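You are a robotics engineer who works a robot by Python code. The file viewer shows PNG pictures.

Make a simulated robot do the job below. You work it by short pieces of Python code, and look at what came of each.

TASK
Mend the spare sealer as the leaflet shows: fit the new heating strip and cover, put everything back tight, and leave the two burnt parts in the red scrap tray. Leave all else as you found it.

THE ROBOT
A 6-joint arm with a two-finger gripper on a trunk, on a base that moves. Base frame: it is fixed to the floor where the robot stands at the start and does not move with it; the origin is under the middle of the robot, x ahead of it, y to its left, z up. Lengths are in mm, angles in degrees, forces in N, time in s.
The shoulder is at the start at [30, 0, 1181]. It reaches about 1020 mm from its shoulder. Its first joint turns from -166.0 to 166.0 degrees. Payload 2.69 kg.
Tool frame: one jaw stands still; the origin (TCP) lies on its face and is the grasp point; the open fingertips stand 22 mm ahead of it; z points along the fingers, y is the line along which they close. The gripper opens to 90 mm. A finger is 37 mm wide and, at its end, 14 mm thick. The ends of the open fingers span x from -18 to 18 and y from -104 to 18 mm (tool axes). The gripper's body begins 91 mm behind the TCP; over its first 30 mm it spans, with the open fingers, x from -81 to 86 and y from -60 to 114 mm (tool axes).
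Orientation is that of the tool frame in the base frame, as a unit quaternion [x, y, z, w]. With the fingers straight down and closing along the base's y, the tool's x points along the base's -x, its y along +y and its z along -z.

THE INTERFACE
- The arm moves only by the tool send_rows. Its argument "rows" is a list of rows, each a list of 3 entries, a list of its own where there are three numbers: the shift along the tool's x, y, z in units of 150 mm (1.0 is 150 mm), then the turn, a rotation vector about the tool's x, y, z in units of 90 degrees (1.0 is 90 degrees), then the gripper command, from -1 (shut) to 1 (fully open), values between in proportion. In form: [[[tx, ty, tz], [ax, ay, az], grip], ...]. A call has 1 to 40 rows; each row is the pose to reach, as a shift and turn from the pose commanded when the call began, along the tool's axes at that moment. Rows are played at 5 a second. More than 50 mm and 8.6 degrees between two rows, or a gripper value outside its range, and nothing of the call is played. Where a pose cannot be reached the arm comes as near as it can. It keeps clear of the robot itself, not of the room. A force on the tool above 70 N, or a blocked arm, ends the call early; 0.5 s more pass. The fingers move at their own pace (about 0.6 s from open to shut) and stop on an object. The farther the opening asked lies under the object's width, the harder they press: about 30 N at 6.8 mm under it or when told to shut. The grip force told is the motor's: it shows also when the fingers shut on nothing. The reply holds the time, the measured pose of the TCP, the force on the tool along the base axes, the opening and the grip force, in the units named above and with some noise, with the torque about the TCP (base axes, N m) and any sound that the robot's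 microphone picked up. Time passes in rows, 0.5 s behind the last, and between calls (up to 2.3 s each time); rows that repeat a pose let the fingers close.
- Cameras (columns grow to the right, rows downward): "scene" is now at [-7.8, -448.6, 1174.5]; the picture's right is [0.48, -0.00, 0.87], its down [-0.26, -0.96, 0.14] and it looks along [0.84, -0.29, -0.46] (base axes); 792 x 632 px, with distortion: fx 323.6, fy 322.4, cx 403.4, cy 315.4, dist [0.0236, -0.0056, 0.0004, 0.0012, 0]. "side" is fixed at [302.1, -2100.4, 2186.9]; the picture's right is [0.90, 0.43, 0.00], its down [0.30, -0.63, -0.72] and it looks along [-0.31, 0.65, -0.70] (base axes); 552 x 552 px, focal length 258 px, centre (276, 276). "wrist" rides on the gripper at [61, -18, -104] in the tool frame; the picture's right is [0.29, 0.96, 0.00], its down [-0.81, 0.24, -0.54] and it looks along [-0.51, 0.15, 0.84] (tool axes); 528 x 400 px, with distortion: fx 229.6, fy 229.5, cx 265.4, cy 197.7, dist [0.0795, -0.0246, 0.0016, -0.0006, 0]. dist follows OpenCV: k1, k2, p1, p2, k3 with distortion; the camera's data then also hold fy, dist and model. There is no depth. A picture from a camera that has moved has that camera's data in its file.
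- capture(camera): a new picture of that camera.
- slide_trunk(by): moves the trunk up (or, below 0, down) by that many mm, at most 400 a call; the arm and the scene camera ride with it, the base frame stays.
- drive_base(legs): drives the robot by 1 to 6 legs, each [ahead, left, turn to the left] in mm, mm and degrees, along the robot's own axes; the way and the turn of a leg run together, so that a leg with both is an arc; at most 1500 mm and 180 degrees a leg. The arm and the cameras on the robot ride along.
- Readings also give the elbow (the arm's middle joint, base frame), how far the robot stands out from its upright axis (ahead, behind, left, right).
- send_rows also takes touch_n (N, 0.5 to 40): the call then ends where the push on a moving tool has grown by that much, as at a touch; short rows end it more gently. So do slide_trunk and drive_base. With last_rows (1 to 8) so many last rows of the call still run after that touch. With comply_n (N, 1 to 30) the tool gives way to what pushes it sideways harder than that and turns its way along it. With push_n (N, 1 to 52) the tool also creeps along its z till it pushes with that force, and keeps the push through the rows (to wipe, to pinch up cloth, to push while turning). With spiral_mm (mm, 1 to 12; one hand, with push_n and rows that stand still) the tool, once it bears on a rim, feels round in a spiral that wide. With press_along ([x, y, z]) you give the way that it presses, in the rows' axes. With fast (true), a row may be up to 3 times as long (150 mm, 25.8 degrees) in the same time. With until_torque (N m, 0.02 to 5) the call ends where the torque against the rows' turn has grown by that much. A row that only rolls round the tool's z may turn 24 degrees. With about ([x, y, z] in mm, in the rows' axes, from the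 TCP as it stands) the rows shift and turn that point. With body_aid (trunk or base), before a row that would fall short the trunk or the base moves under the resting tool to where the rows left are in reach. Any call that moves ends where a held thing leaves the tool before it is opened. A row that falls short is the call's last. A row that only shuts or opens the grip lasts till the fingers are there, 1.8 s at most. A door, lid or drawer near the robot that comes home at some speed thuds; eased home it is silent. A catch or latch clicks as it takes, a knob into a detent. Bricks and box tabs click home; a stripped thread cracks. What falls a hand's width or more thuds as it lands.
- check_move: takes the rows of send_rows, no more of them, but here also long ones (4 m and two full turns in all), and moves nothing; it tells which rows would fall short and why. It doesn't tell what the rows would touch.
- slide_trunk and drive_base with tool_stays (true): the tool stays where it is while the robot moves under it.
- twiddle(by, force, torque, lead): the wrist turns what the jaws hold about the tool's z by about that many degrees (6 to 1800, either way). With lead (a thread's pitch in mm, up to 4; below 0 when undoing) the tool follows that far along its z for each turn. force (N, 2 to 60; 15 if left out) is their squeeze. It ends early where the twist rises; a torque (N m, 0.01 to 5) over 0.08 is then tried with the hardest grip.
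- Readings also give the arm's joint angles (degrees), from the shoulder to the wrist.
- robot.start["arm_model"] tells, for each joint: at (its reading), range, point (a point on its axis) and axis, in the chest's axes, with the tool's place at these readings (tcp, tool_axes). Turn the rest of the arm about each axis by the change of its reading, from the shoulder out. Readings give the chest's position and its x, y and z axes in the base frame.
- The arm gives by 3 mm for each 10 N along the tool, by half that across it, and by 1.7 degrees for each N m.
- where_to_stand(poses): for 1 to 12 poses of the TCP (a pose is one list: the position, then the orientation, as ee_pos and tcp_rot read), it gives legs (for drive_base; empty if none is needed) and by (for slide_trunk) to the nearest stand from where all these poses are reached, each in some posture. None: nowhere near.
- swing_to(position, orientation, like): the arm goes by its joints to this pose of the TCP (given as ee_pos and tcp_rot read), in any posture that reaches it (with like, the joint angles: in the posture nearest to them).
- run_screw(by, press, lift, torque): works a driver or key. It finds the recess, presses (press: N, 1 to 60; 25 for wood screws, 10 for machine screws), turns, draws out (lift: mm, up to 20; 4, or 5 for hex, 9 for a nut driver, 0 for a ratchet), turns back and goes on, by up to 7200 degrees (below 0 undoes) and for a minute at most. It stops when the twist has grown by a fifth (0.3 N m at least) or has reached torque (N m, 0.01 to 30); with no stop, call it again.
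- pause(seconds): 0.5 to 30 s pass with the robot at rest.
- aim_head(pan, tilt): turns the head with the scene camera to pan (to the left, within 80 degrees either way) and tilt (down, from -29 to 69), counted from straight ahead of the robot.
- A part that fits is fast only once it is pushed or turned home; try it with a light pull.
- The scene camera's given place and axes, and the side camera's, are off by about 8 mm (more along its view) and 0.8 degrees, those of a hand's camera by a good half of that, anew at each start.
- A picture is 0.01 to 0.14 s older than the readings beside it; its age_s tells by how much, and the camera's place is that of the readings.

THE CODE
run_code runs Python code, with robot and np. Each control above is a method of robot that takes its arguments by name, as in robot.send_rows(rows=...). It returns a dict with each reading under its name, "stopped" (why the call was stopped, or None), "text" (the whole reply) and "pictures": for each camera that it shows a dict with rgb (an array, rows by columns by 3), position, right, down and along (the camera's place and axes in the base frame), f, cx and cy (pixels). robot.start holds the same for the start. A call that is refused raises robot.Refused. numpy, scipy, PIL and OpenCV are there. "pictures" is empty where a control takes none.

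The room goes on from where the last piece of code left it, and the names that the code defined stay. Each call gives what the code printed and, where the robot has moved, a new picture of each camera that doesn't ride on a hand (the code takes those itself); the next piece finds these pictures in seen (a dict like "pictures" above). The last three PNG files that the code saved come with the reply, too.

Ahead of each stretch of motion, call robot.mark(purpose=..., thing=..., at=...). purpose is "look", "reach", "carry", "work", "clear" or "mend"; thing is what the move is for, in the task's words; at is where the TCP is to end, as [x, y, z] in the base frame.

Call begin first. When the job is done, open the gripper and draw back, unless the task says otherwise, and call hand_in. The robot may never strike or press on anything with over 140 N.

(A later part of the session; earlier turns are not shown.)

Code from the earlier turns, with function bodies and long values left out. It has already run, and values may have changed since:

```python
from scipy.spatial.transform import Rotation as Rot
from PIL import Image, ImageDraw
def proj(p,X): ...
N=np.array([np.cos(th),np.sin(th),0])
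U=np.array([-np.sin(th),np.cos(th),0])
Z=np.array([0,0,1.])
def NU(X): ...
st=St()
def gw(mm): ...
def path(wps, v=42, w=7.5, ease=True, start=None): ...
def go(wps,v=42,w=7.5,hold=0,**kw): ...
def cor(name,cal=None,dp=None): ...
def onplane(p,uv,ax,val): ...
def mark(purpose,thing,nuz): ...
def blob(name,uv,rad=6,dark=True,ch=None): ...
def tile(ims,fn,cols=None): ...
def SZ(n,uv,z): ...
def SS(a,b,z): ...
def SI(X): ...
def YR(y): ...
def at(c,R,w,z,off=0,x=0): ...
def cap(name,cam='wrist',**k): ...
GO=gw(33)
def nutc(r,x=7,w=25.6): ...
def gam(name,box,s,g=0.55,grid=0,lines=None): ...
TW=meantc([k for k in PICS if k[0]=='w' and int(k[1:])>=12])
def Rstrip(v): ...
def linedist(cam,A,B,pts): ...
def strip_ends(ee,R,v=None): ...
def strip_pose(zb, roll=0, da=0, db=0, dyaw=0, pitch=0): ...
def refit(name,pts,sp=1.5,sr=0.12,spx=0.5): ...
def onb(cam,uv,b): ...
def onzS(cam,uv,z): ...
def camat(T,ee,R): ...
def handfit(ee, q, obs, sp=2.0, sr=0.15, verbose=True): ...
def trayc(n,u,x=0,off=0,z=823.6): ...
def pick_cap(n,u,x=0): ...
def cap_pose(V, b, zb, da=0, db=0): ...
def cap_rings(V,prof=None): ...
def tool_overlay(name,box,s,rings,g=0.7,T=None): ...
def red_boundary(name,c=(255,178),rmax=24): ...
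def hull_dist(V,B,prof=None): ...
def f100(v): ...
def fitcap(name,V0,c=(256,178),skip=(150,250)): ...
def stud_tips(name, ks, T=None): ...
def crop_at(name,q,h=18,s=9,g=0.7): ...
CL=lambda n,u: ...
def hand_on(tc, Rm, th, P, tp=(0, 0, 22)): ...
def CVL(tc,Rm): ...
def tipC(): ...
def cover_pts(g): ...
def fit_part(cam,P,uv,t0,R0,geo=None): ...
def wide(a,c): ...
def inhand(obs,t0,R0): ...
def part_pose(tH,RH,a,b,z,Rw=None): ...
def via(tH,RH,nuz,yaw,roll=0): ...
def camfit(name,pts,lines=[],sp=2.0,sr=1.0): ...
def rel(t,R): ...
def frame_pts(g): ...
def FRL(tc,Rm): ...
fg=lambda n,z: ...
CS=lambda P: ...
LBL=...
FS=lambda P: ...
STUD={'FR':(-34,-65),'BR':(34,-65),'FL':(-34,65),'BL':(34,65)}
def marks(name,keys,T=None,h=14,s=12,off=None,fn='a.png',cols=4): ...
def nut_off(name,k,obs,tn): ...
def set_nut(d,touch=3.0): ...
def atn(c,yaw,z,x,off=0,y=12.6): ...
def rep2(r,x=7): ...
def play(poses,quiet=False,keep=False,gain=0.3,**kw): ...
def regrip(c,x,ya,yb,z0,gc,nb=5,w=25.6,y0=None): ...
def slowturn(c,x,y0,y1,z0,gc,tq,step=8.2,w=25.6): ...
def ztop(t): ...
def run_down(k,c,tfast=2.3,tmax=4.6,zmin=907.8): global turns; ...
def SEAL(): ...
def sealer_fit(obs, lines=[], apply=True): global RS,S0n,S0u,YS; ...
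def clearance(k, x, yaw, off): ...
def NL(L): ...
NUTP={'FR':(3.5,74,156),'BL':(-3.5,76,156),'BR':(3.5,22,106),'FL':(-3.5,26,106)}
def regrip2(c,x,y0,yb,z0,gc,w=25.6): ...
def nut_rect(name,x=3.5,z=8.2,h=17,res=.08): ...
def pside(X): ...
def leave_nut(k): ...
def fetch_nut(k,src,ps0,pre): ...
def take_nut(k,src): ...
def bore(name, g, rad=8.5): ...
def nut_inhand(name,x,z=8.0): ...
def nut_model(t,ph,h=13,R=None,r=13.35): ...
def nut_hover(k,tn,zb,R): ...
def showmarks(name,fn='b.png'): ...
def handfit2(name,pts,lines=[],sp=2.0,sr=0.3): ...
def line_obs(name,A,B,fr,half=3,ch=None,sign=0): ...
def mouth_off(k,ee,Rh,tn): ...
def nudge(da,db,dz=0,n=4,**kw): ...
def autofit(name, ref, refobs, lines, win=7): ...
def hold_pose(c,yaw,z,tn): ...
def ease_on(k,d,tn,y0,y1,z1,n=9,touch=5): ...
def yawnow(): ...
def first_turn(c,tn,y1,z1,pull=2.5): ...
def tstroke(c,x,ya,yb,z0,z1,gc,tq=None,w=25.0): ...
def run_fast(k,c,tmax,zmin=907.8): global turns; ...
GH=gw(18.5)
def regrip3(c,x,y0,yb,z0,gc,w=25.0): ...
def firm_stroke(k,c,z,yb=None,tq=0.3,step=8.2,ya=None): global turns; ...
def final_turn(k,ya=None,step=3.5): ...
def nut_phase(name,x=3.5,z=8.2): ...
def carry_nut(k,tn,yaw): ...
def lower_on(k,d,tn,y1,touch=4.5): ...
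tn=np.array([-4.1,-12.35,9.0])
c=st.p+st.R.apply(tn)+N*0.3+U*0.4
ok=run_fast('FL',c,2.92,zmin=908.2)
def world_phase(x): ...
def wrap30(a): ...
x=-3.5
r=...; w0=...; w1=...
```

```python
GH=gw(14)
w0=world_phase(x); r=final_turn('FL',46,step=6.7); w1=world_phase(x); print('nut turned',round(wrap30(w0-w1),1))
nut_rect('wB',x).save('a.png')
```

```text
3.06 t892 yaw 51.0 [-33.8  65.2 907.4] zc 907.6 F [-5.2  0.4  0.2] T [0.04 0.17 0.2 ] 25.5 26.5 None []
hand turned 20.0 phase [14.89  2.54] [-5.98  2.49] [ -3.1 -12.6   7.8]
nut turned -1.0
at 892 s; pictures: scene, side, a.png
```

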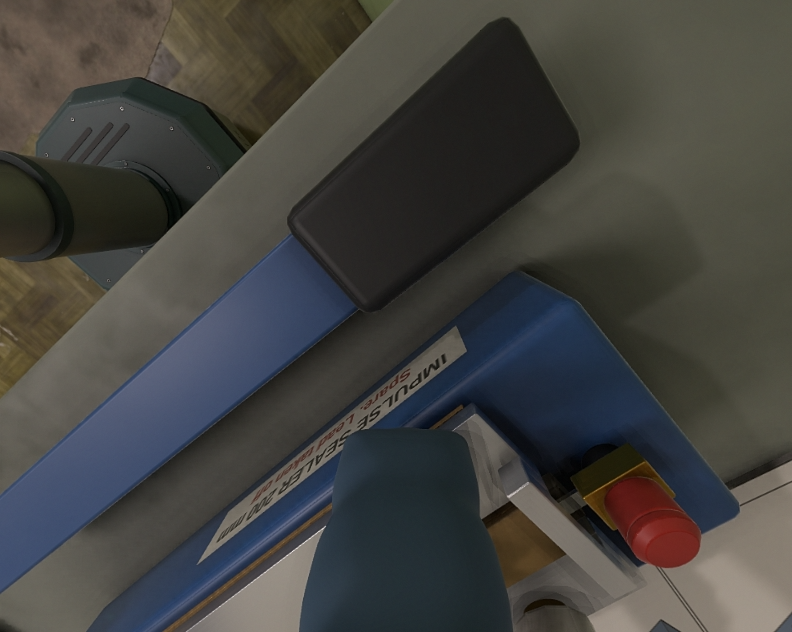

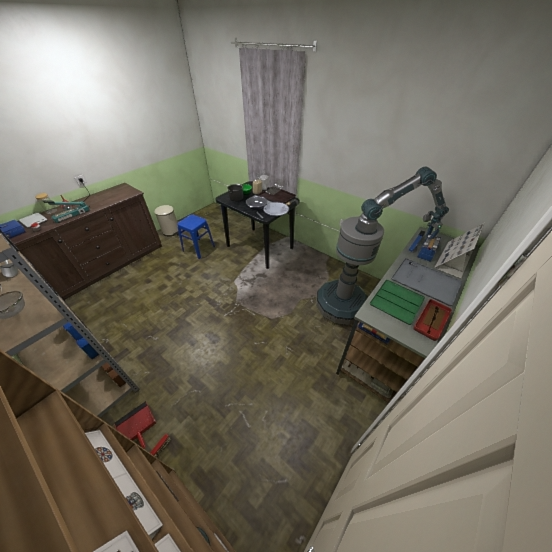

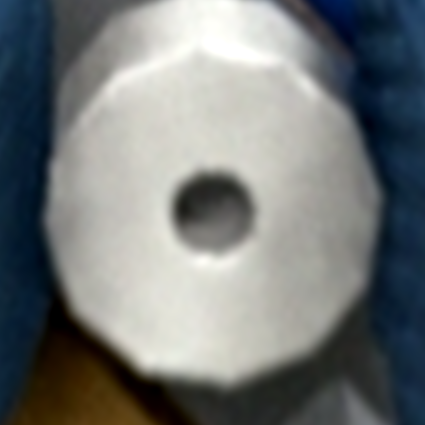

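```python
ps0=leave_nut('FL'); p=ps0[-1][0]
r=play(ps0+path([(p+Z*24,st.R,GO)],v=22,start=ps0[-1],ease=False),quiet=True)
x=-3.5; cB=SS(34.3,65.3,0); R=YR(124)
mark('reach',LBL['BL'],NU(at(cB,R,25.6,907.6,0,x)))
r=go([(at(SS(0,65,0),YR(85),25.6,942,2.8,x),YR(85),GO),(at(cB,R,25.6,936,3,x),R,GO),(at(cB,R,25.6,926,3,x),R,GO)])
cap('w177'); g=proj(cor('w177'),[SS(34,65,899.1)])[0]; b=bore('w177',blob('w177',g,7),7.5); print(g,b,SZ('w177',b,899.1))
print(onplane(TW,b,2,r['ee_pos'][2]-899.1))
gam('w177',(150,60,350,260),4,0.7,20).save('a.png')
```

```text
t 897.3 nuz [750.34 264.72 925.7 ] cmd [749.39 265.09 925.91] yaw 128.2 lean n 0.14 u -0.29 F [-0.99 -0.15  0.  ] T [ 0.   -0.02  0.01] w 32.5 ff 0.0
[243.15 173.96] [244.34 172.24] [ 34.39  63.63 899.1 ]
[ -3.29 -14.19  26.6 ]
at 897 s; pictures: scene, side, a.png
```

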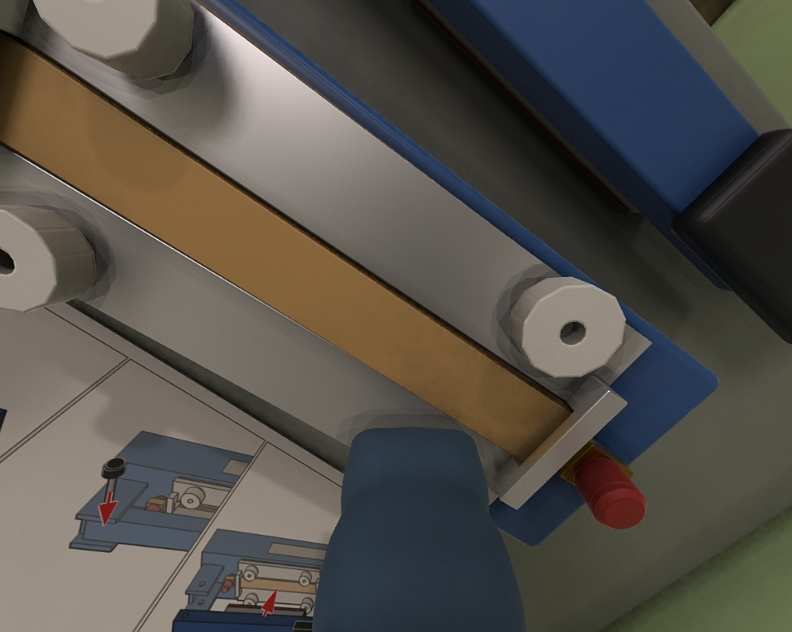

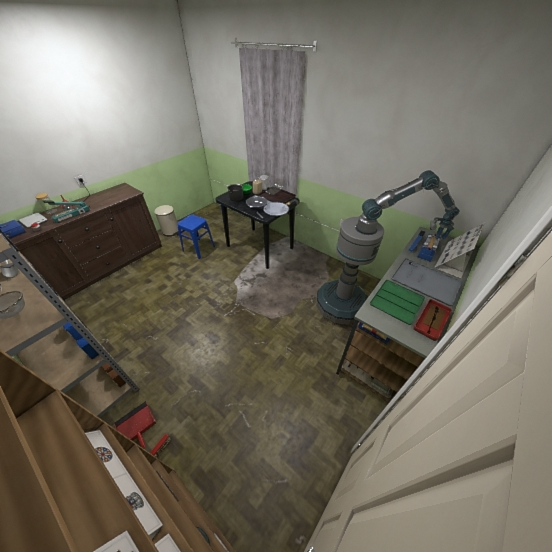

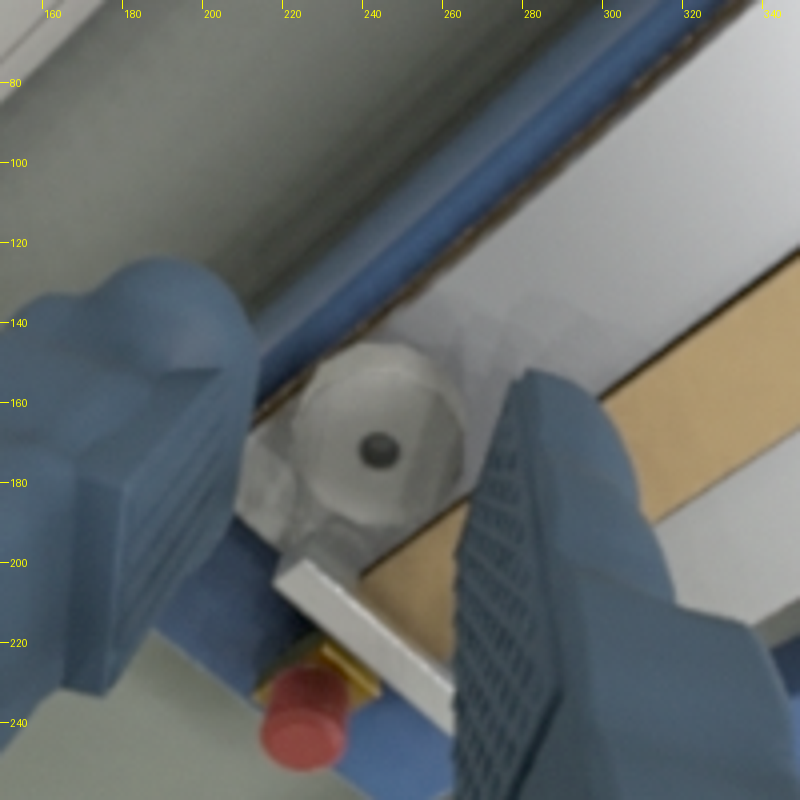

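```python
def retighten(k,t,yaws,z=907.6):
    x=NUTP[k][0]; R=st.R; c=st.p+R.apply([t[0],t[1],0])
    r=go([(at(c,R,25.0,921,3.1,x),R,GO),(at(c,R,25.0,z,3.0,x),R,GO)],v=8,touch_n=5,keep=True)
    if r['stopped']: return r
    mark('work',LBL[k],NU(at(c,YR(yaws[-1]),25,z,0,x)))
    g=at(c,R,25.0,z,0.3,x); r=play([(g,R,GO),(g,R,gw(27)),(g,R,GH),(g,R,GH)],keep=True,quiet=True); rep2(r,x)
    cap('wB'); t_=nut_inhand('wB',x,8.3); print(t_); w0=world_phase(x); print('world phase',w0%30)
    if r['grip_width']<23.5 or abs(t_[0]-x)>3 or np.linalg.norm(r['force'])>10: return r
    tot=0
    for i,ya_ in enumerate(yaws):
        r=final_turn(k,ya_,step=6); w1=world_phase(x); dn=wrap30(w0-w1); print('nut turned',round(dn,1)); w0=w1; tot=dn if i==0 else dn+last; last=dn
        if r['stopped'] or (i>0 and tot<3): break
    return r
r=retighten('BL',(-3.3,-14.2),(108,92,76))
```

```text
t 898.6 nuz [747.53 264.82 908.  ] cmd [748.49 264.13 907.6 ] yaw 128.2 lean n 0.07 u -0.15 F [-0.43 -0.73  1.7 ] T [-0.02  0.04  0.01] w 32.5 ff 0.1
3.06 t900 yaw 128.3 [ 33.   65.  907.5] zc 907.6 F [ 0.3 -0.7 -0.8] T [-0.02 -0.   -0.03] 25.6 27.9 None ['mean force: [-0.62, 0.74, 1.08]']
[ -2.41 -12.62   8.3 ]
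world phase 8.657642784833598
3.06 t901 yaw 112.7 [ 33.6  64.1 908. ] zc 907.6 F [ 3.1 -1.3  0.5] T [-0.19  0.12  0.11] 25.3 26.5 None []
hand turned 16.0 phase [-0.3   1.83] [-11.43   2.26] [ -3.4 -12.4   8.4]
nut turned 4.6
3.06 t902 yaw 96.5 [ 34.1  64.3 907.9] zc 907.6 F [ 1.4 -3.5  0.2] T [-0.    0.01  0.16] 25.3 25.5 None []
hand turned 16.0 phase [-11.41   2.28] [-11.38   1.75] [ -3.7 -12.3   8.9]
nut turned 16.2
3.06 t903 yaw 80.9 [ 32.9  64.1 907.5] zc 907.6 F [ 4.5 -2.1 -0.7] T [-0.02  0.16  0.2 ] 25.3 26.7 None []
hand turned 16.0 phase [-11.38   1.75] [-14.91   2.1 ] [ -3.9 -12.3   8.9]
nut turned 12.2
at 903 s; pictures: scene, side
```

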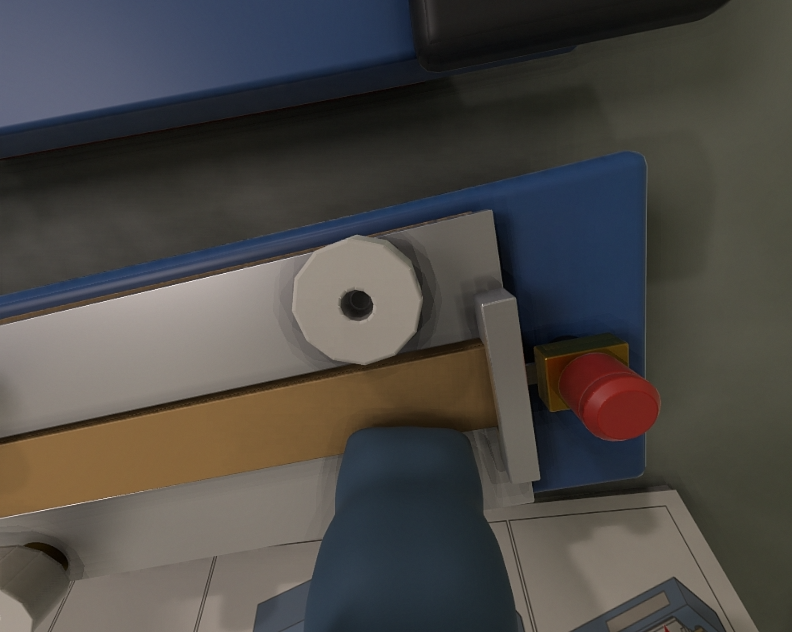

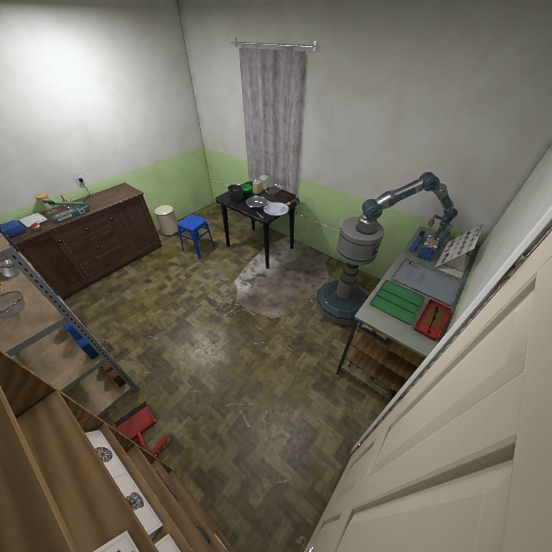

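```python
print(st.last['text'])
def more(k,yb,yaws,z=907.6):
    x=NUTP[k][0]; t=nut_inhand('wB',x,8.5); c=st.p+st.R.apply([t[0],-12.5,0])
    r=regrip3(c,x,yawnow(),yb,z,GH); rep2(r,x)
    cap('wB'); t_=nut_inhand('wB',x,8.3); print(t_); w0=world_phase(x); print('world phase',w0%30)
    if r['stopped'] or r['grip_width']<23.5 or abs(t_[0]-x)>3 or np.linalg.norm(r['force'])>10: return r
    for i,ya_ in enumerate(yaws):
        r=final_turn(k,ya_,step=6.7); w1=world_phase(x); dn=wrap30(w0-w1); print('nut turned',round(dn,1),[l for l in r['text'].split('\n')[15:]]); w0=w1; tot=dn if i==0 else dn+last; last=dn
        if r['stopped'] or (i>0 and tot<3): break
    return r
r=more('BL',152,(133,114,95,76))
```

```text
clock: 903.0
ee_pos: [789.7, 81.2, 907.4]
tcp_rot: [-0.548, 0.836, -0.003, 0.0]
force: [3.8, -3.1, -0.7]
wrist_torque: [0.02, 0.16, 0.2]
grip_width: 25.3
finger_force: 26.7
joint angles: [-41.8, 53.4, 0.0, 84.1, -0.5, 42.3, -38.4]
elbow: [536.7, -52.1, 1398.4]
joints allow a turn about the tool's z of: [210.0, -130.0]
trunk travel left (down, up): [-256.0, 284.0]
robot x, y, heading: [202.7, -206.2, -14.1]
stands out: [568.0, 270.0, 486.0, 270.0]
chest position: [203.4, -205.0, 1187.1]
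chest axes: [[0.9702, -0.2421, -0.0036], [0.2421, 0.9702, -0.0021], [0.004, 0.0012, 1.0]]
head pan, tilt: [-0.1, 18.0]
3.06 t906 yaw 156.4 [ 34.   64.2 907.4] zc 907.6 F [-1.9 -1.7  0.7] T [-0.2   0.06 -0.07] 25.6 29.9 None ['mean force: [-1.05, -0.41, 0.31]']
[ -3.18 -12.53   8.3 ]
world phase 6.07034915264137
3.06 t908 yaw 138.1 [ 34.8  65.3 907.9] zc 907.6 F [ 1.8 -3.6  0.1] T [-0.08  0.03  0.4 ] 25.2 30.2 None []
hand turned 19.0 phase [0.39 2.06] [9.94 1.96] [ -4.1 -12.3   8.4]
nut turned -2.1 ['head pan, tilt: [-0.1, 18.0]']
3.06 t909 yaw 118.6 [ 34.5  65.9 907.3] zc 907.6 F [1.8 1.1 2. ] T [-0.13  0.03  0.06] 25.2 30.2 None []
hand turned 19.0 phase [9.78 1.84] [-5.92  2.43] [ -2.9 -12.6   8.9]
nut turned 3.6 ['head pan, tilt: [-0.1, 18.0]']
at 909 s; pictures: scene, side
```

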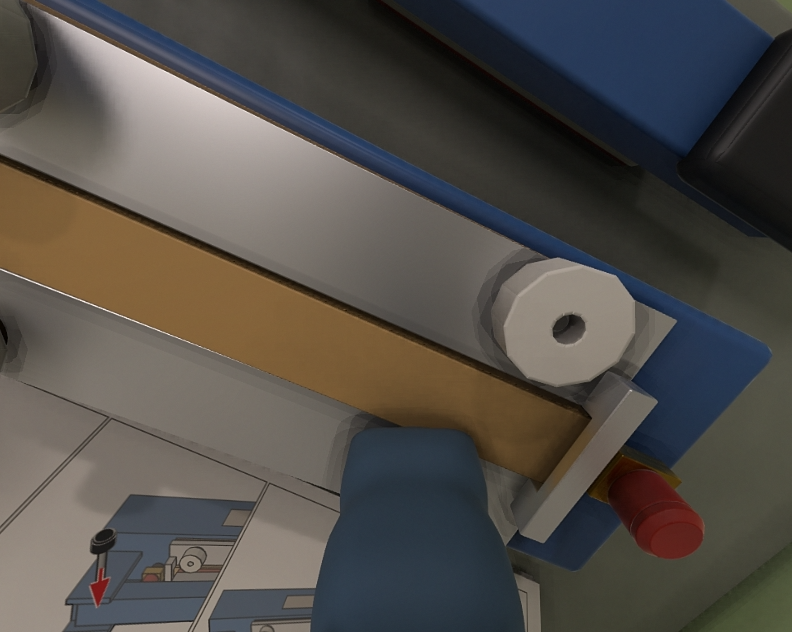

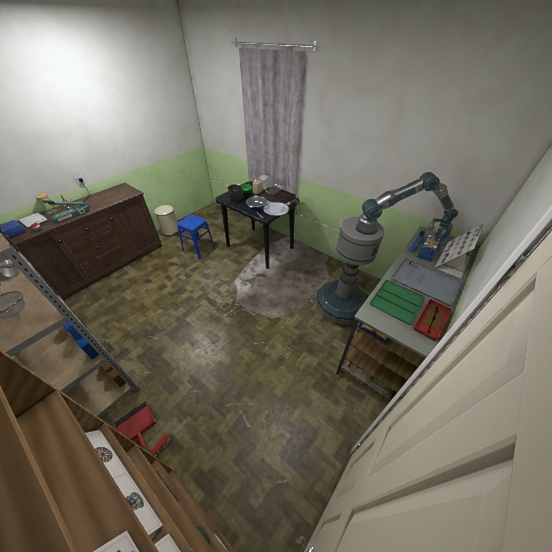

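```python
def hop(k0,k,yaw):
    ps0=leave_nut(k0); p=ps0[-1][0]; y0=yawnow()
    play(ps0+path([(p+Z*22,st.R,GO)],v=22,start=ps0[-1],ease=False),quiet=True)
    x=NUTP[k][0]; cB=SS(*STUD[k],0); R=YR(yaw); pe=at(cB,R,25.6,926,3,x)
    mark('reach',LBL[k],NU(at(cB,R,25.6,907.6,0,x)))
    mid=(st.p+pe)/2; mid[2]=941
    ps=path([(mid,YR((y0+yaw)/2),GO),(pe+Z*8,R,GO)]); ps+=[(pe+Z*3,R,GO),(pe,R,GO)]
    r=play(ps)
    cap('wH'); g=proj(cor('wH'),[SS(*STUD[k],899.1)])[0]; b=bore('wH',blob('wH',g,8),7.5); t=onplane(TW,b,2,r['ee_pos'][2]-899.6); print(g,b,SZ('wH',b,899.1),t)
    im=gam('wH',(150,60,350,260),4,0.7,20); d=ImageDraw.Draw(im); X=(b[0]-150+.5)*4;Y=(b[1]-60+.5)*4; d.ellipse([X-2,Y-2,X+2,Y+2],fill=(0,255,0)); im.save('a.png')
    return t
t=hop('BL','BR',100)
```

```text
t 912.0 nuz [751.98 147.75 927.2 ] cmd [752.35 147.45 926.36] yaw 104.4 lean n 0.16 u 0.04 F [ 0.59 -0.68  0.5 ] T [ 0.04  0.04 -0.03] w 32.2 ff 0.0
[244.78 160.08] [246.81 159.28] [ 33.11 -66.02 899.1 ] [  5.06 -14.69  27.6 ]
at 912 s; pictures: scene, side, a.png
```

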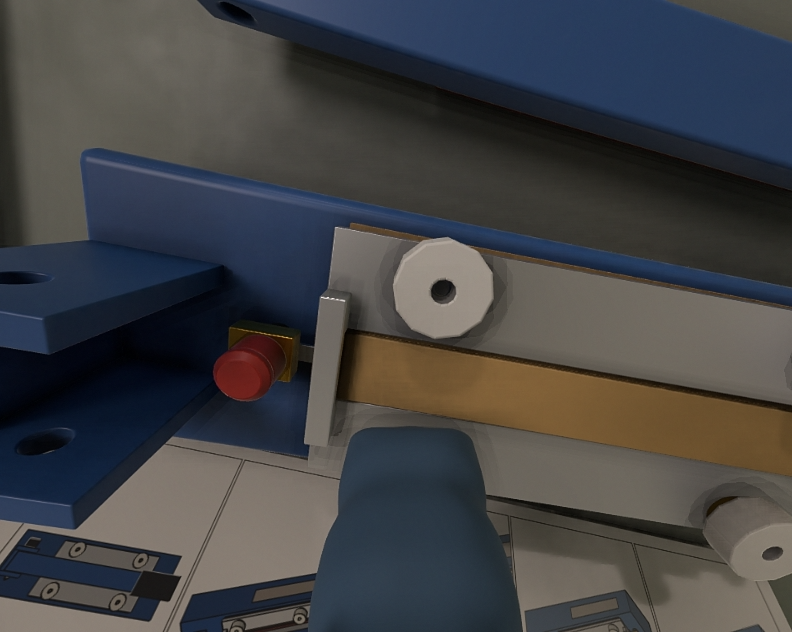

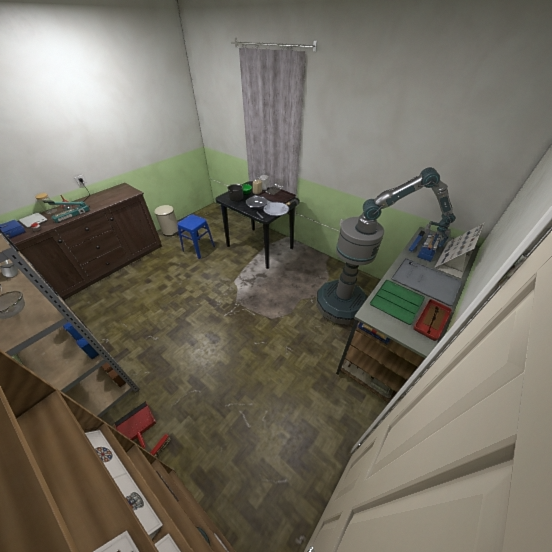

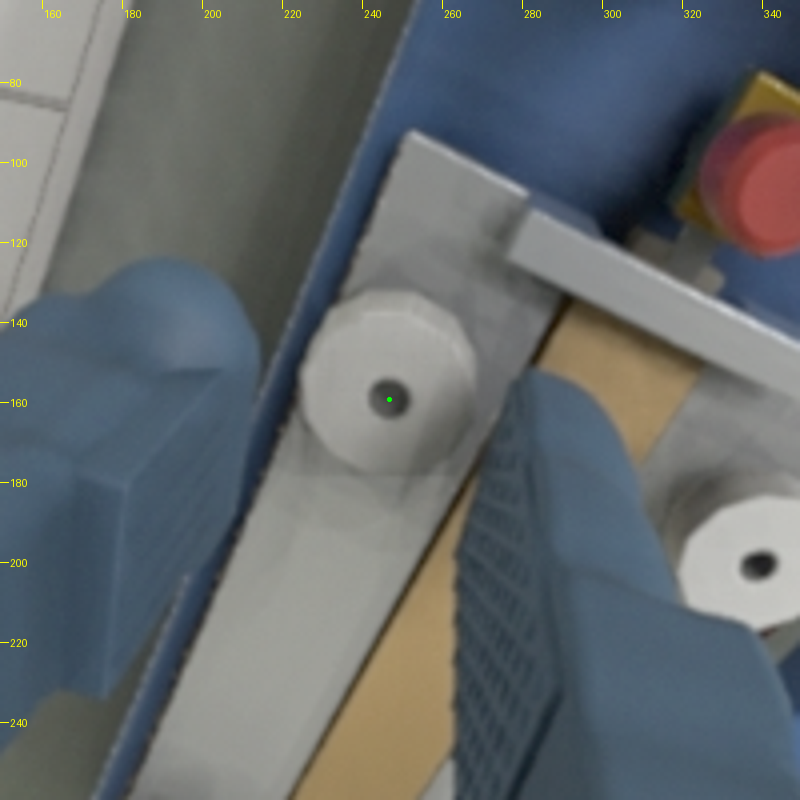

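```python
r=retighten('BR',t,(81,62,43,24),z=907.8)
```

```text
t 913.2 nuz [751.34 145.42 907.8 ] cmd [751.95 145.74 907.8 ] yaw 104.4 lean n 0.16 u 0.04 F [-0.51  0.8  -0.3 ] T [0.03 0.01 0.02] w 32.2 ff 0.1
3.06 t914 yaw 104.5 [ 32.5 -65.7 907.4] zc 907.8 F [0.3 2.4 1.8] T [-0.11  0.1   0.02] 25.8 28.0 None ['mean force: [0.44, 1.07, 1.41]']
[  3.57 -12.61   8.3 ]
world phase 12.823934053701166
3.06 t916 yaw 85.3 [ 33.7 -66.5 908. ] zc 907.8 F [-0.2  0.8  1.2] T [0.02 0.05 0.15] 25.3 26.9 None []
hand turned 19.0 phase [1.66 2.91] [-11.85   2.77] [  3.1 -12.3   8.3]
nut turned 5.7
3.06 t917 yaw 66.5 [ 31.9 -67.6 907. ] zc 907.8 F [ 2.7 -1.2 -1.2] T [0.06 0.08 0.16] 25.3 26.3 None []
hand turned 19.0 phase [-12.01   2.8 ] [13.11  2.85] [  2.  -12.3   8.9]
nut turned 13.5
3.06 t918 yaw 47.8 [ 32.7 -66.1 906.2] zc 907.8 F [-1.5 -1.8  0.5] T [-0.06  0.09  0.28] 25.3 27.0 None []
hand turned 19.0 phase [13.19  2.82] [12.97  2.79] [  2.6 -12.4   7.9]
nut turned 18.6
3.06 t920 yaw 28.6 [ 32.6 -66.3 907.7] zc 907.8 F [-2.8  0.9  1.8] T [0.21 0.16 0.23] 25.8 28.1 None []
hand turned 19.0 phase [12.73  2.84] [-0.33  2.45] [  3.6 -12.7   7.1]
nut turned 6.1
at 920 s; pictures: scene, side
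```

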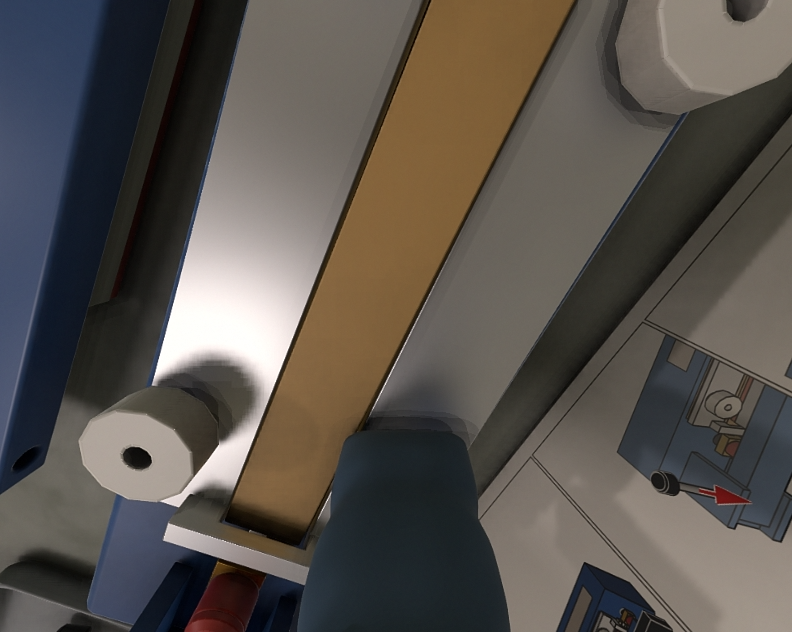

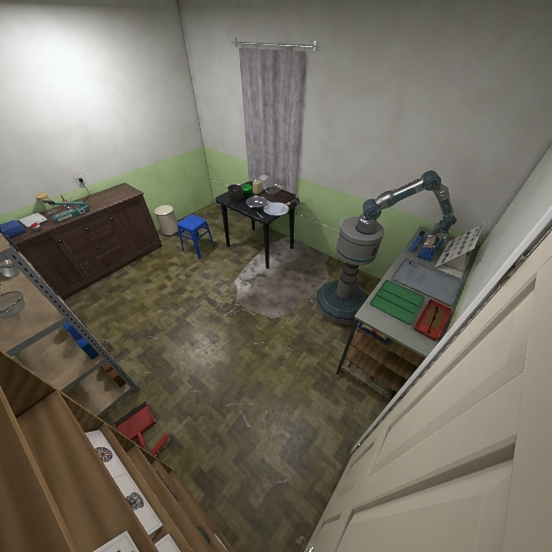

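```python
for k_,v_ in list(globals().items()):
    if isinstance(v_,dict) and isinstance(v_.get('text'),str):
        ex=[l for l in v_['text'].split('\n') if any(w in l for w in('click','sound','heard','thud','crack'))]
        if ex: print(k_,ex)
print(list(st.last))
t=hop('BR','FR',150)
```

```text
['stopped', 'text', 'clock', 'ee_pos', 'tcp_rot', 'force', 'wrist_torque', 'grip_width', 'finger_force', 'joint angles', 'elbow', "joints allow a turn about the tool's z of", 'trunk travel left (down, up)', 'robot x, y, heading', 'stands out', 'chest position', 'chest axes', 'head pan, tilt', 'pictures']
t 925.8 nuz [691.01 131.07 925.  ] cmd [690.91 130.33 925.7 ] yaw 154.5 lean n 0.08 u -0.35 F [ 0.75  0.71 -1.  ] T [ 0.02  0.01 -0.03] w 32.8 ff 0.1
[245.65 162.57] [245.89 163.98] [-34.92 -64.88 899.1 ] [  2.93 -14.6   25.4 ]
at 926 s; pictures: scene, side, a.png
```

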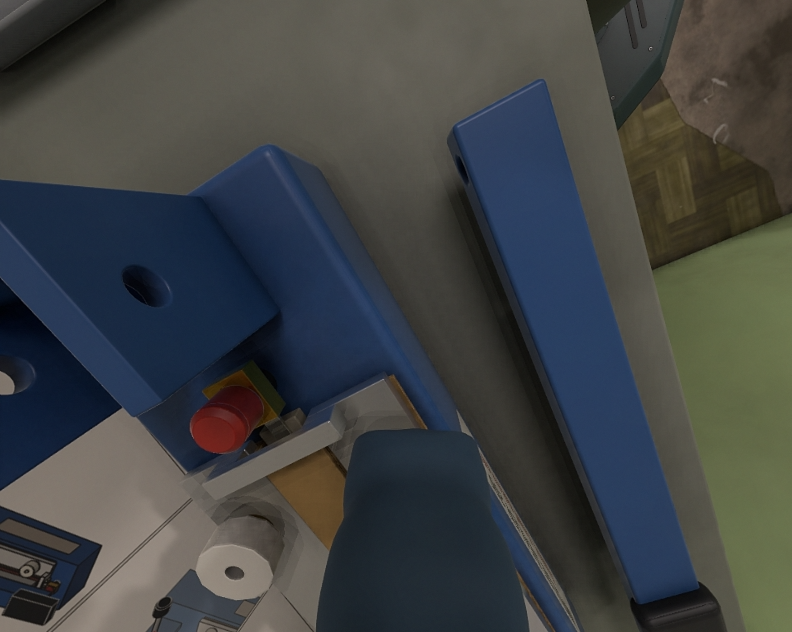

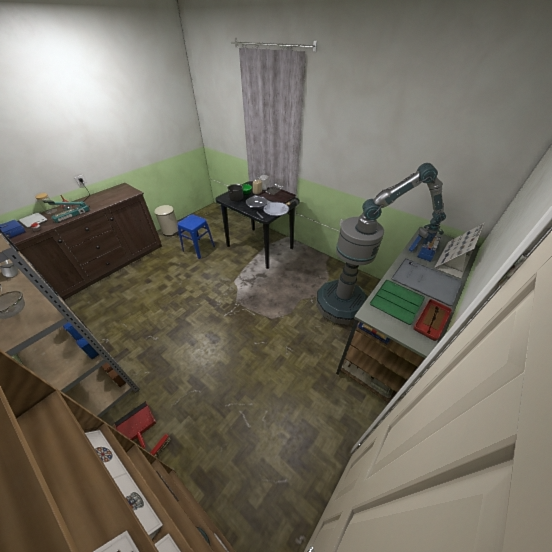

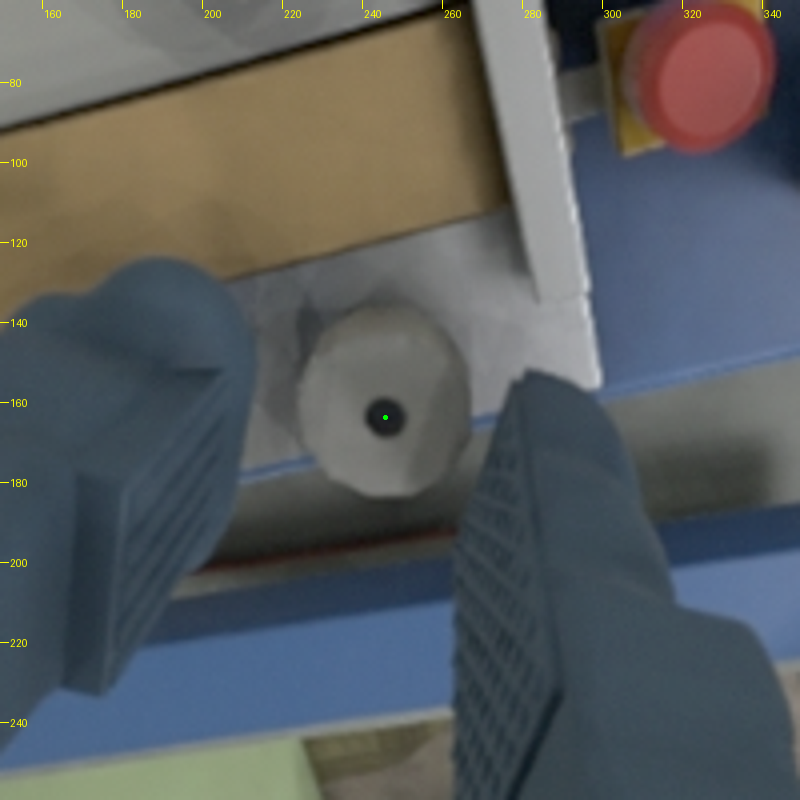

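```python
def rep2(r,x=7):
    known=('clock','ee_pos','tcp_rot','force:','wrist_torque','grip_width','finger_force','joint','elbow','trunk travel','robot x','stands out','chest','head pan')
    yt=NU(Rot.from_quat(r['tcp_rot']).apply([0,1,0]))
    print('t%.0f yaw %.1f'%(r['clock'],np.degrees(np.arctan2(-yt[0],yt[1]))),nutc(r,x).round(1),'zc',st.p[2].round(1),'F',NU(r['force']).round(1),'T',NU(r['wrist_torque']).round(2),r['grip_width'],r['finger_force'],[l for l in r['text'].split('\n') if not l.startswith(known)])
r=retighten('FR',t,(131,112,93,75),z=907.8)
```

```text
t 927.1 nuz [689.69 128.97 907.3 ] cmd [690.   129.77 907.8 ] yaw 154.5 lean n 0.08 u -0.35 F [-0.34  0.53 -0.4 ] T [-0.04  0.01  0.  ] w 32.8 ff 0.1
t928 yaw 154.5 [-34.7 -65.3 906.7] zc 907.8 F [-1.6  1.3  0.4] T [-0.21  0.12 -0.04] 25.8 27.9 ['mean force: [-0.49, 0.91, 0.14]']
[  3.03 -12.56   8.3 ]
world phase 8.101167273161337
t930 yaw 135.8 [-33.4 -66.1 908.3] zc 907.8 F [ 2.9 -0.6  0.3] T [-0.1   0.04  0.34] 25.3 26.9 []
hand turned 19.1 phase [-3.58  1.6 ] [12.68  2.71] [  2.9 -12.5   7.7]
nut turned 4.6
t931 yaw 116.4 [-34.6 -65.9 907.2] zc 907.8 F [ 2.2  3.  -0.7] T [-0.12  0.06  0.25] 25.5 28.0 []
hand turned 19.0 phase [12.59  2.65] [-5.53  2.06] [  3.4 -12.5   9.2]
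nut turned 1.5
t932 yaw 97.8 [-34.5 -65.9 907. ] zc 907.8 F [ 0.7 -0.3  0.9] T [-0.    0.05  0.33] 25.5 28.5 []
hand turned 19.0 phase [-5.53  2.04] [5.26 2.76] [  3.  -12.5   8.1]
nut turned -0.5
at 932 s; pictures: scene, side
```

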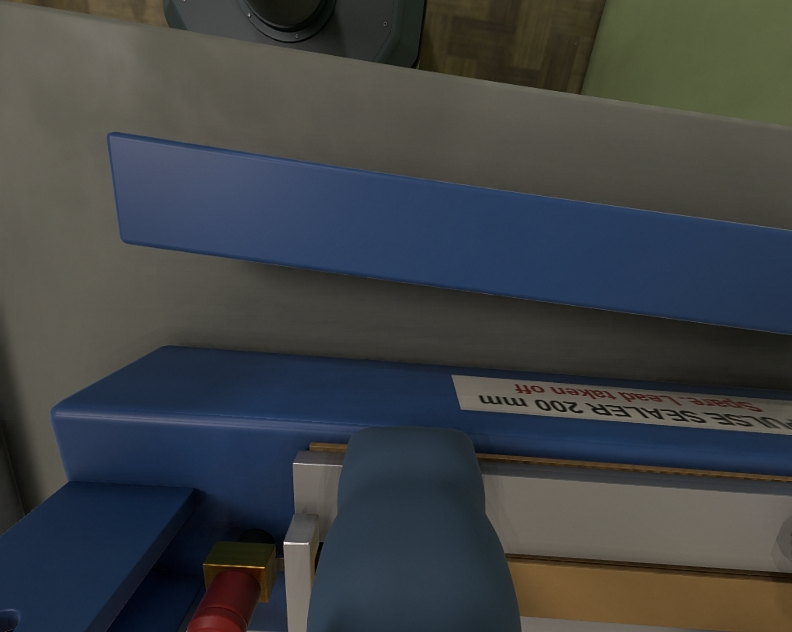

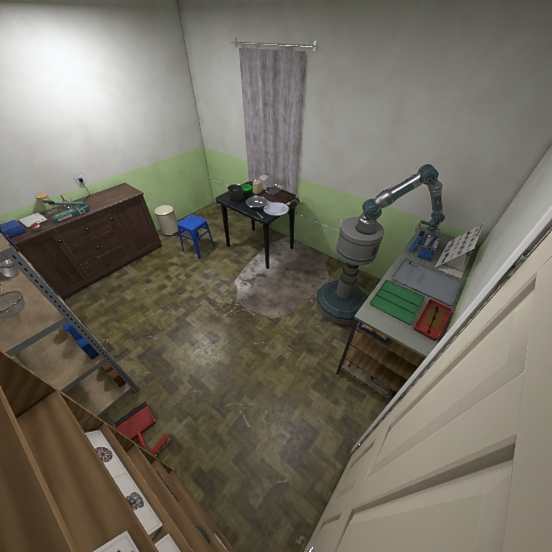

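```python
t=hop('FR','FL',103)
```

```text
t 935.1 nuz [676.4  263.59 925.2 ] cmd [676.87 264.11 925.76] yaw 107.4 lean n 0.06 u 0.10 F [-0.51 -0.44 -0.2 ] T [-0.01 -0.    0.01] w 32.4 ff 0.1
[240.49 172.47] [240.69 171.24] [-33.74  64.18 899.1 ] [ -2.74 -16.54  25.6 ]
at 935 s; pictures: scene, side, a.png
```

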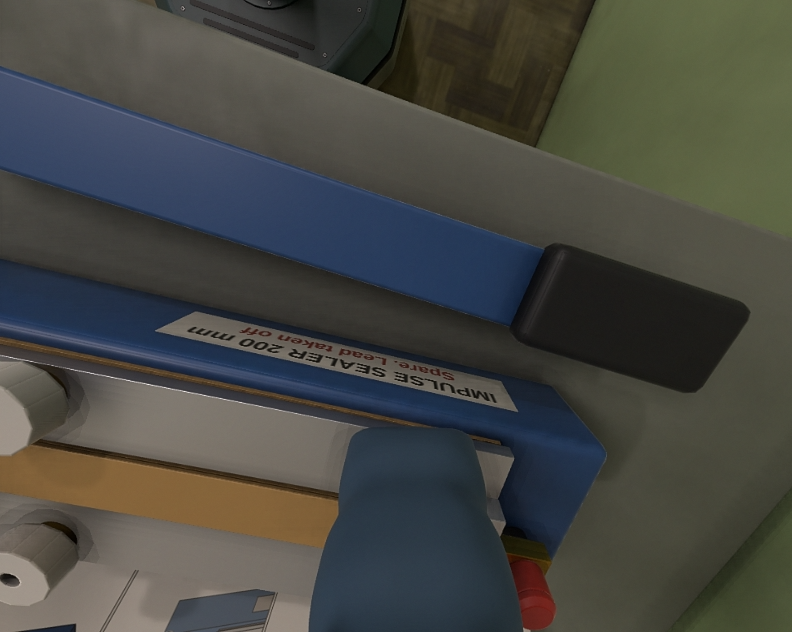

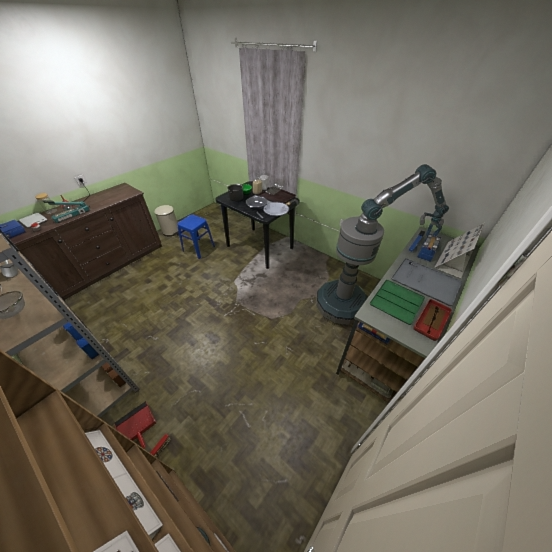

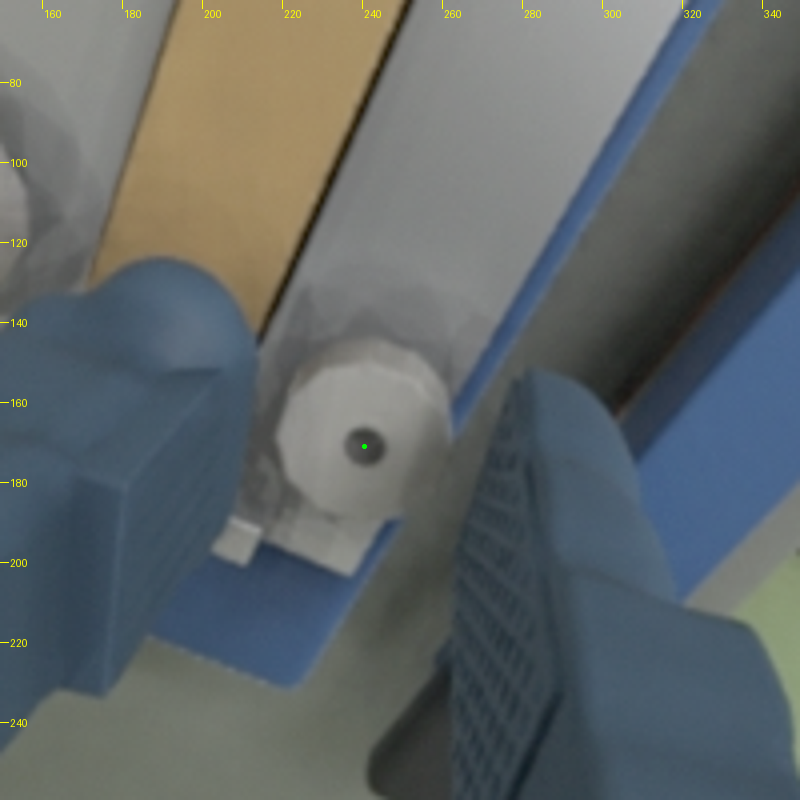

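```python
r=retighten('FL',t,(84,65,46,27),z=907.8)
```

```text
t 936.3 nuz [679.4  263.54 906.4 ] cmd [678.09 263.69 907.8 ] yaw 107.4 lean n -0.04 u 0.16 F [-0.43 -0.32 -0.5 ] T [0.01 0.   0.02] w 32.4 ff 0.0
t938 yaw 107.2 [-34.6  64.6 906.6] zc 907.8 F [0.8 1.6 1.3] T [-0.13  0.28 -0.01] 25.3 30.2 ['mean force: [-0.15, -0.48, 1.17]']
[ -4.42 -12.39   8.3 ]
world phase 25.841401117415543
t939 yaw 89.0 [-32.9  63.  908.8] zc 907.8 F [-3.8 -2.3  2.3] T [-0.06  0.06  0.43] 25.6 29.5 []
hand turned 19.0 phase [-8.58  2.68] [5.28 2.37] [ -3.6 -12.6   7.6]
nut turned 2.4
t940 yaw 69.9 [-33.7  63.5 905.9] zc 907.8 F [ 0.6 -2.7 -0.6] T [-0.07  0.15  0.25] 25.2 30.0 []
hand turned 19.0 phase [5.57 2.46] [-13.47   2.36] [ -4.6 -12.2   9.5]
nut turned -0.1
at 940 s; pictures: scene, side
```

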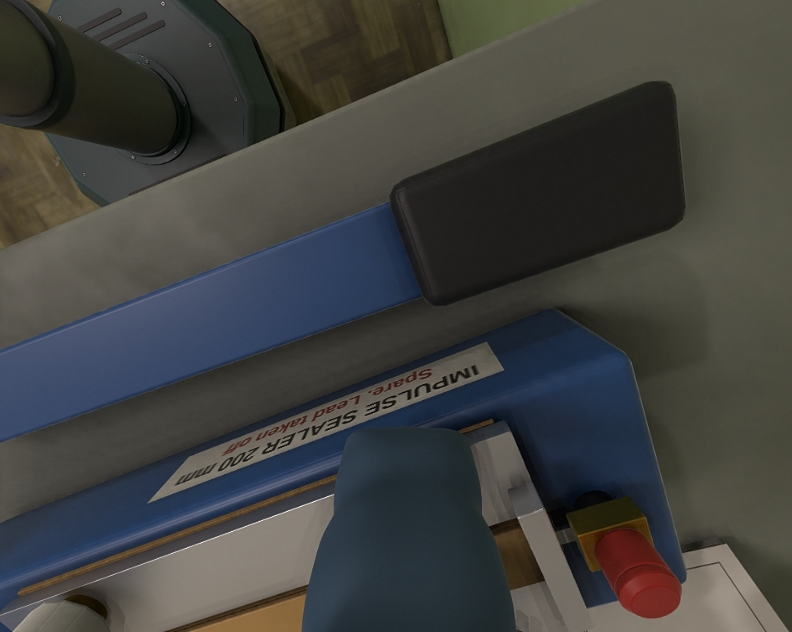

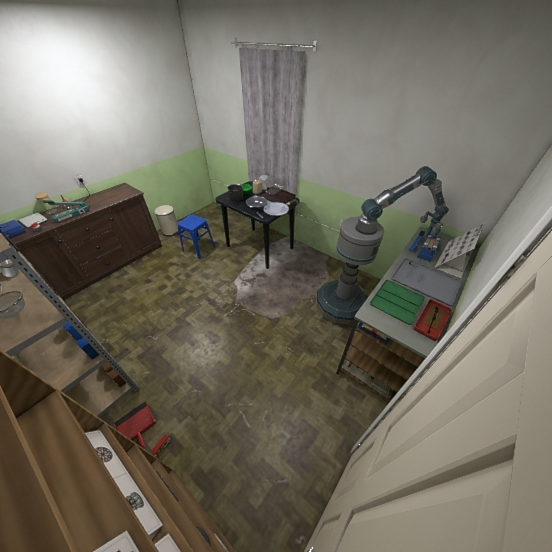

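```python
t=hop('FL','BR',100)
if abs(t[0]-3.5)<3 and abs(t[1]+15.6)<2.5: r=retighten('BR',t,(81,62,43,24),z=907.8)
```

```text
t 943.3 nuz [751.35 147.38 926.8 ] cmd [752.16 147.34 926.24] yaw 104.2 lean n -0.16 u -0.04 F [ 0.1  -0.39 -0.5 ] T [0.03 0.03 0.02] w 32.8 ff 0.0
[242.56 159.37] [245.43 160.18] [ 32.24 -65.27 899.1 ] [  4.45 -15.37  27.2 ]
t 944.6 nuz [751.34 146.24 907.4 ] cmd [752.27 146.39 907.8 ] yaw 104.1 lean n -0.16 u -0.04 F [-0.24  0.14  1.3 ] T [ 0.   -0.05 -0.03] w 32.8 ff 0.0
t946 yaw 104.0 [ 33.7 -66.1 908.1] zc 907.8 F [ 1.6 -2.4 -1.3] T [-0.09  0.12  0.03] 25.3 29.7 ['mean force: [0.51, -1.19, -0.01]']
[  3.12 -12.2    8.3 ]
world phase 29.958161459683538
t947 yaw 86.1 [ 32.  -66.7 908.8] zc 907.8 F [-2.8 -1.4  1. ] T [-0.11  0.17  0.27] 25.3 29.8 []
hand turned 19.0 phase [14.28  2.53] [14.91  2.56] [  2.7 -12.2   9.1]
nut turned 18.4
t949 yaw 66.9 [ 32.2 -66.1 908.5] zc 907.8 F [-2.4  0.3  1.7] T [-0.06  0.03  0.38] 25.8 29.7 []
hand turned 19.0 phase [14.6   2.64] [6.89 2.64] [  2.4 -12.4   9.5]
nut turned 11.5
t950 yaw 47.6 [ 31.9 -66.5 906.9] zc 907.8 F [-2.  -3.3  1.9] T [0.03 0.25 0.2 ] 25.2 29.9 []
hand turned 19.0 phase [6.93 2.6 ] [-12.58   2.77] [  2.2 -12.3   9.4]
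nut turned -0.2
t951 yaw 28.8 [ 31.1 -66.  908.1] zc 907.8 F [-5.1 -0.6  1.7] T [0.03 0.08 0.29] 25.6 29.9 []
hand turned 19.0 phase [-12.36   2.53] [6.07 2.73] [  2.9 -12.6   7.8]
nut turned 7.8
at 951 s; pictures: scene, side, a.png
```

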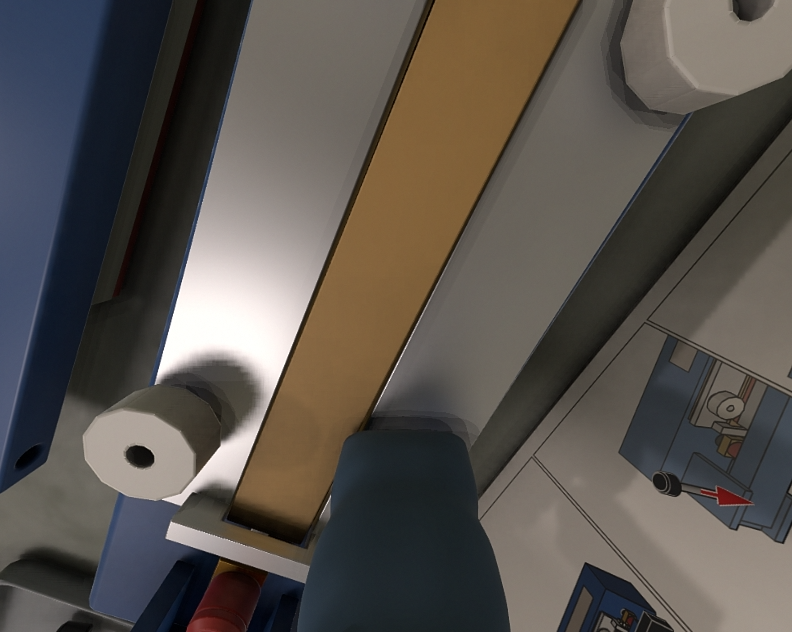

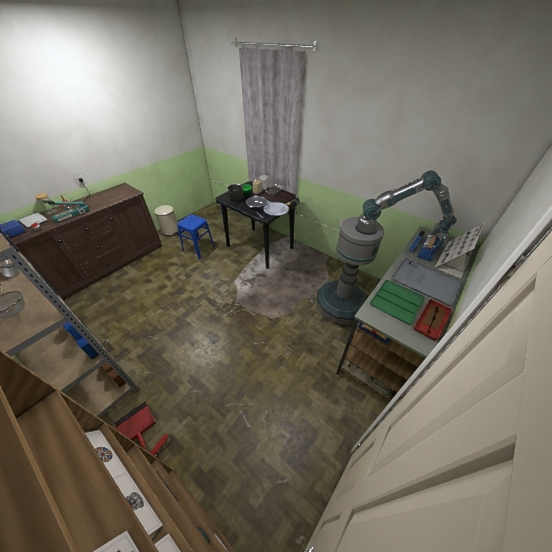

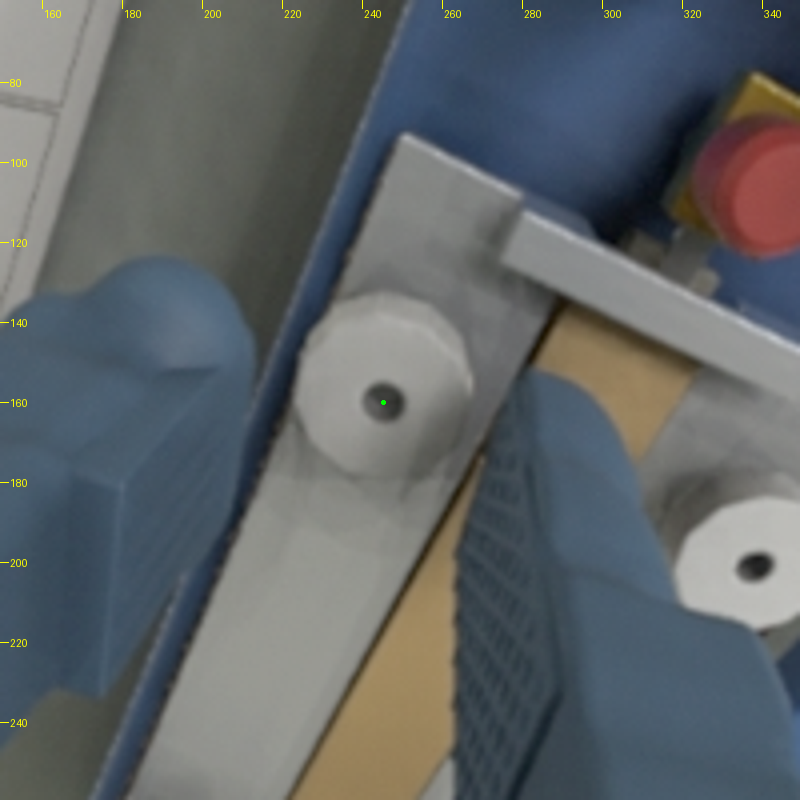

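```python
r=more('BR',100,(81,62,43,24),z=907.6)
```

```text
t955 yaw 104.4 [ 33.8 -66.4 906.9] zc 907.6 F [-3.5  0.9  0.2] T [-0.06  0.3  -0.04] 25.2 30.3 ['mean force: [-3.05, 1.02, 0.42]']
[  4.46 -12.34   8.3 ]
world phase 22.682860880439094
t956 yaw 86.3 [ 32.3 -67.8 908. ] zc 907.6 F [-2.8 -5.2  2. ] T [-0.12  0.2   0.43] 25.2 29.6 []
hand turned 19.0 phase [-8.2   3.09] [12.1   2.51] [  3.  -12.4   7.9]
nut turned 8.8 ['head pan, tilt: [-0.1, 18.0]']
t957 yaw 67.1 [ 32.4 -65.9 908.1] zc 907.6 F [-1.5 -0.6  1.6] T [-0.02  0.13  0.29] 25.5 29.7 []
hand turned 19.0 phase [11.87  2.59] [0.37 2.58] [  3.9 -12.6   8.9]
nut turned 6.9 ['head pan, tilt: [-0.1, 18.0]']
t958 yaw 48.0 [ 32.6 -66.3 907.5] zc 907.6 F [ 0.5 -2.7  1. ] T [0.04 0.2  0.37] 25.2 29.9 []
hand turned 19.0 phase [0.4  2.55] [11.54  2.78] [  3.8 -12.4   9. ]
nut turned 0.4 ['head pan, tilt: [-0.1, 18.0]']
t959 yaw 28.4 [ 33.  -66.3 908.2] zc 907.6 F [-0.6  1.1  0.8] T [0.13 0.11 0.2 ] 25.2 30.0 []
hand turned 19.0 phase [11.51  2.83] [-9.01  2.8 ] [  3.6 -12.5   8.4]
nut turned -0.9 ['head pan, tilt: [-0.1, 18.0]']
at 959 s; pictures: scene, side
```

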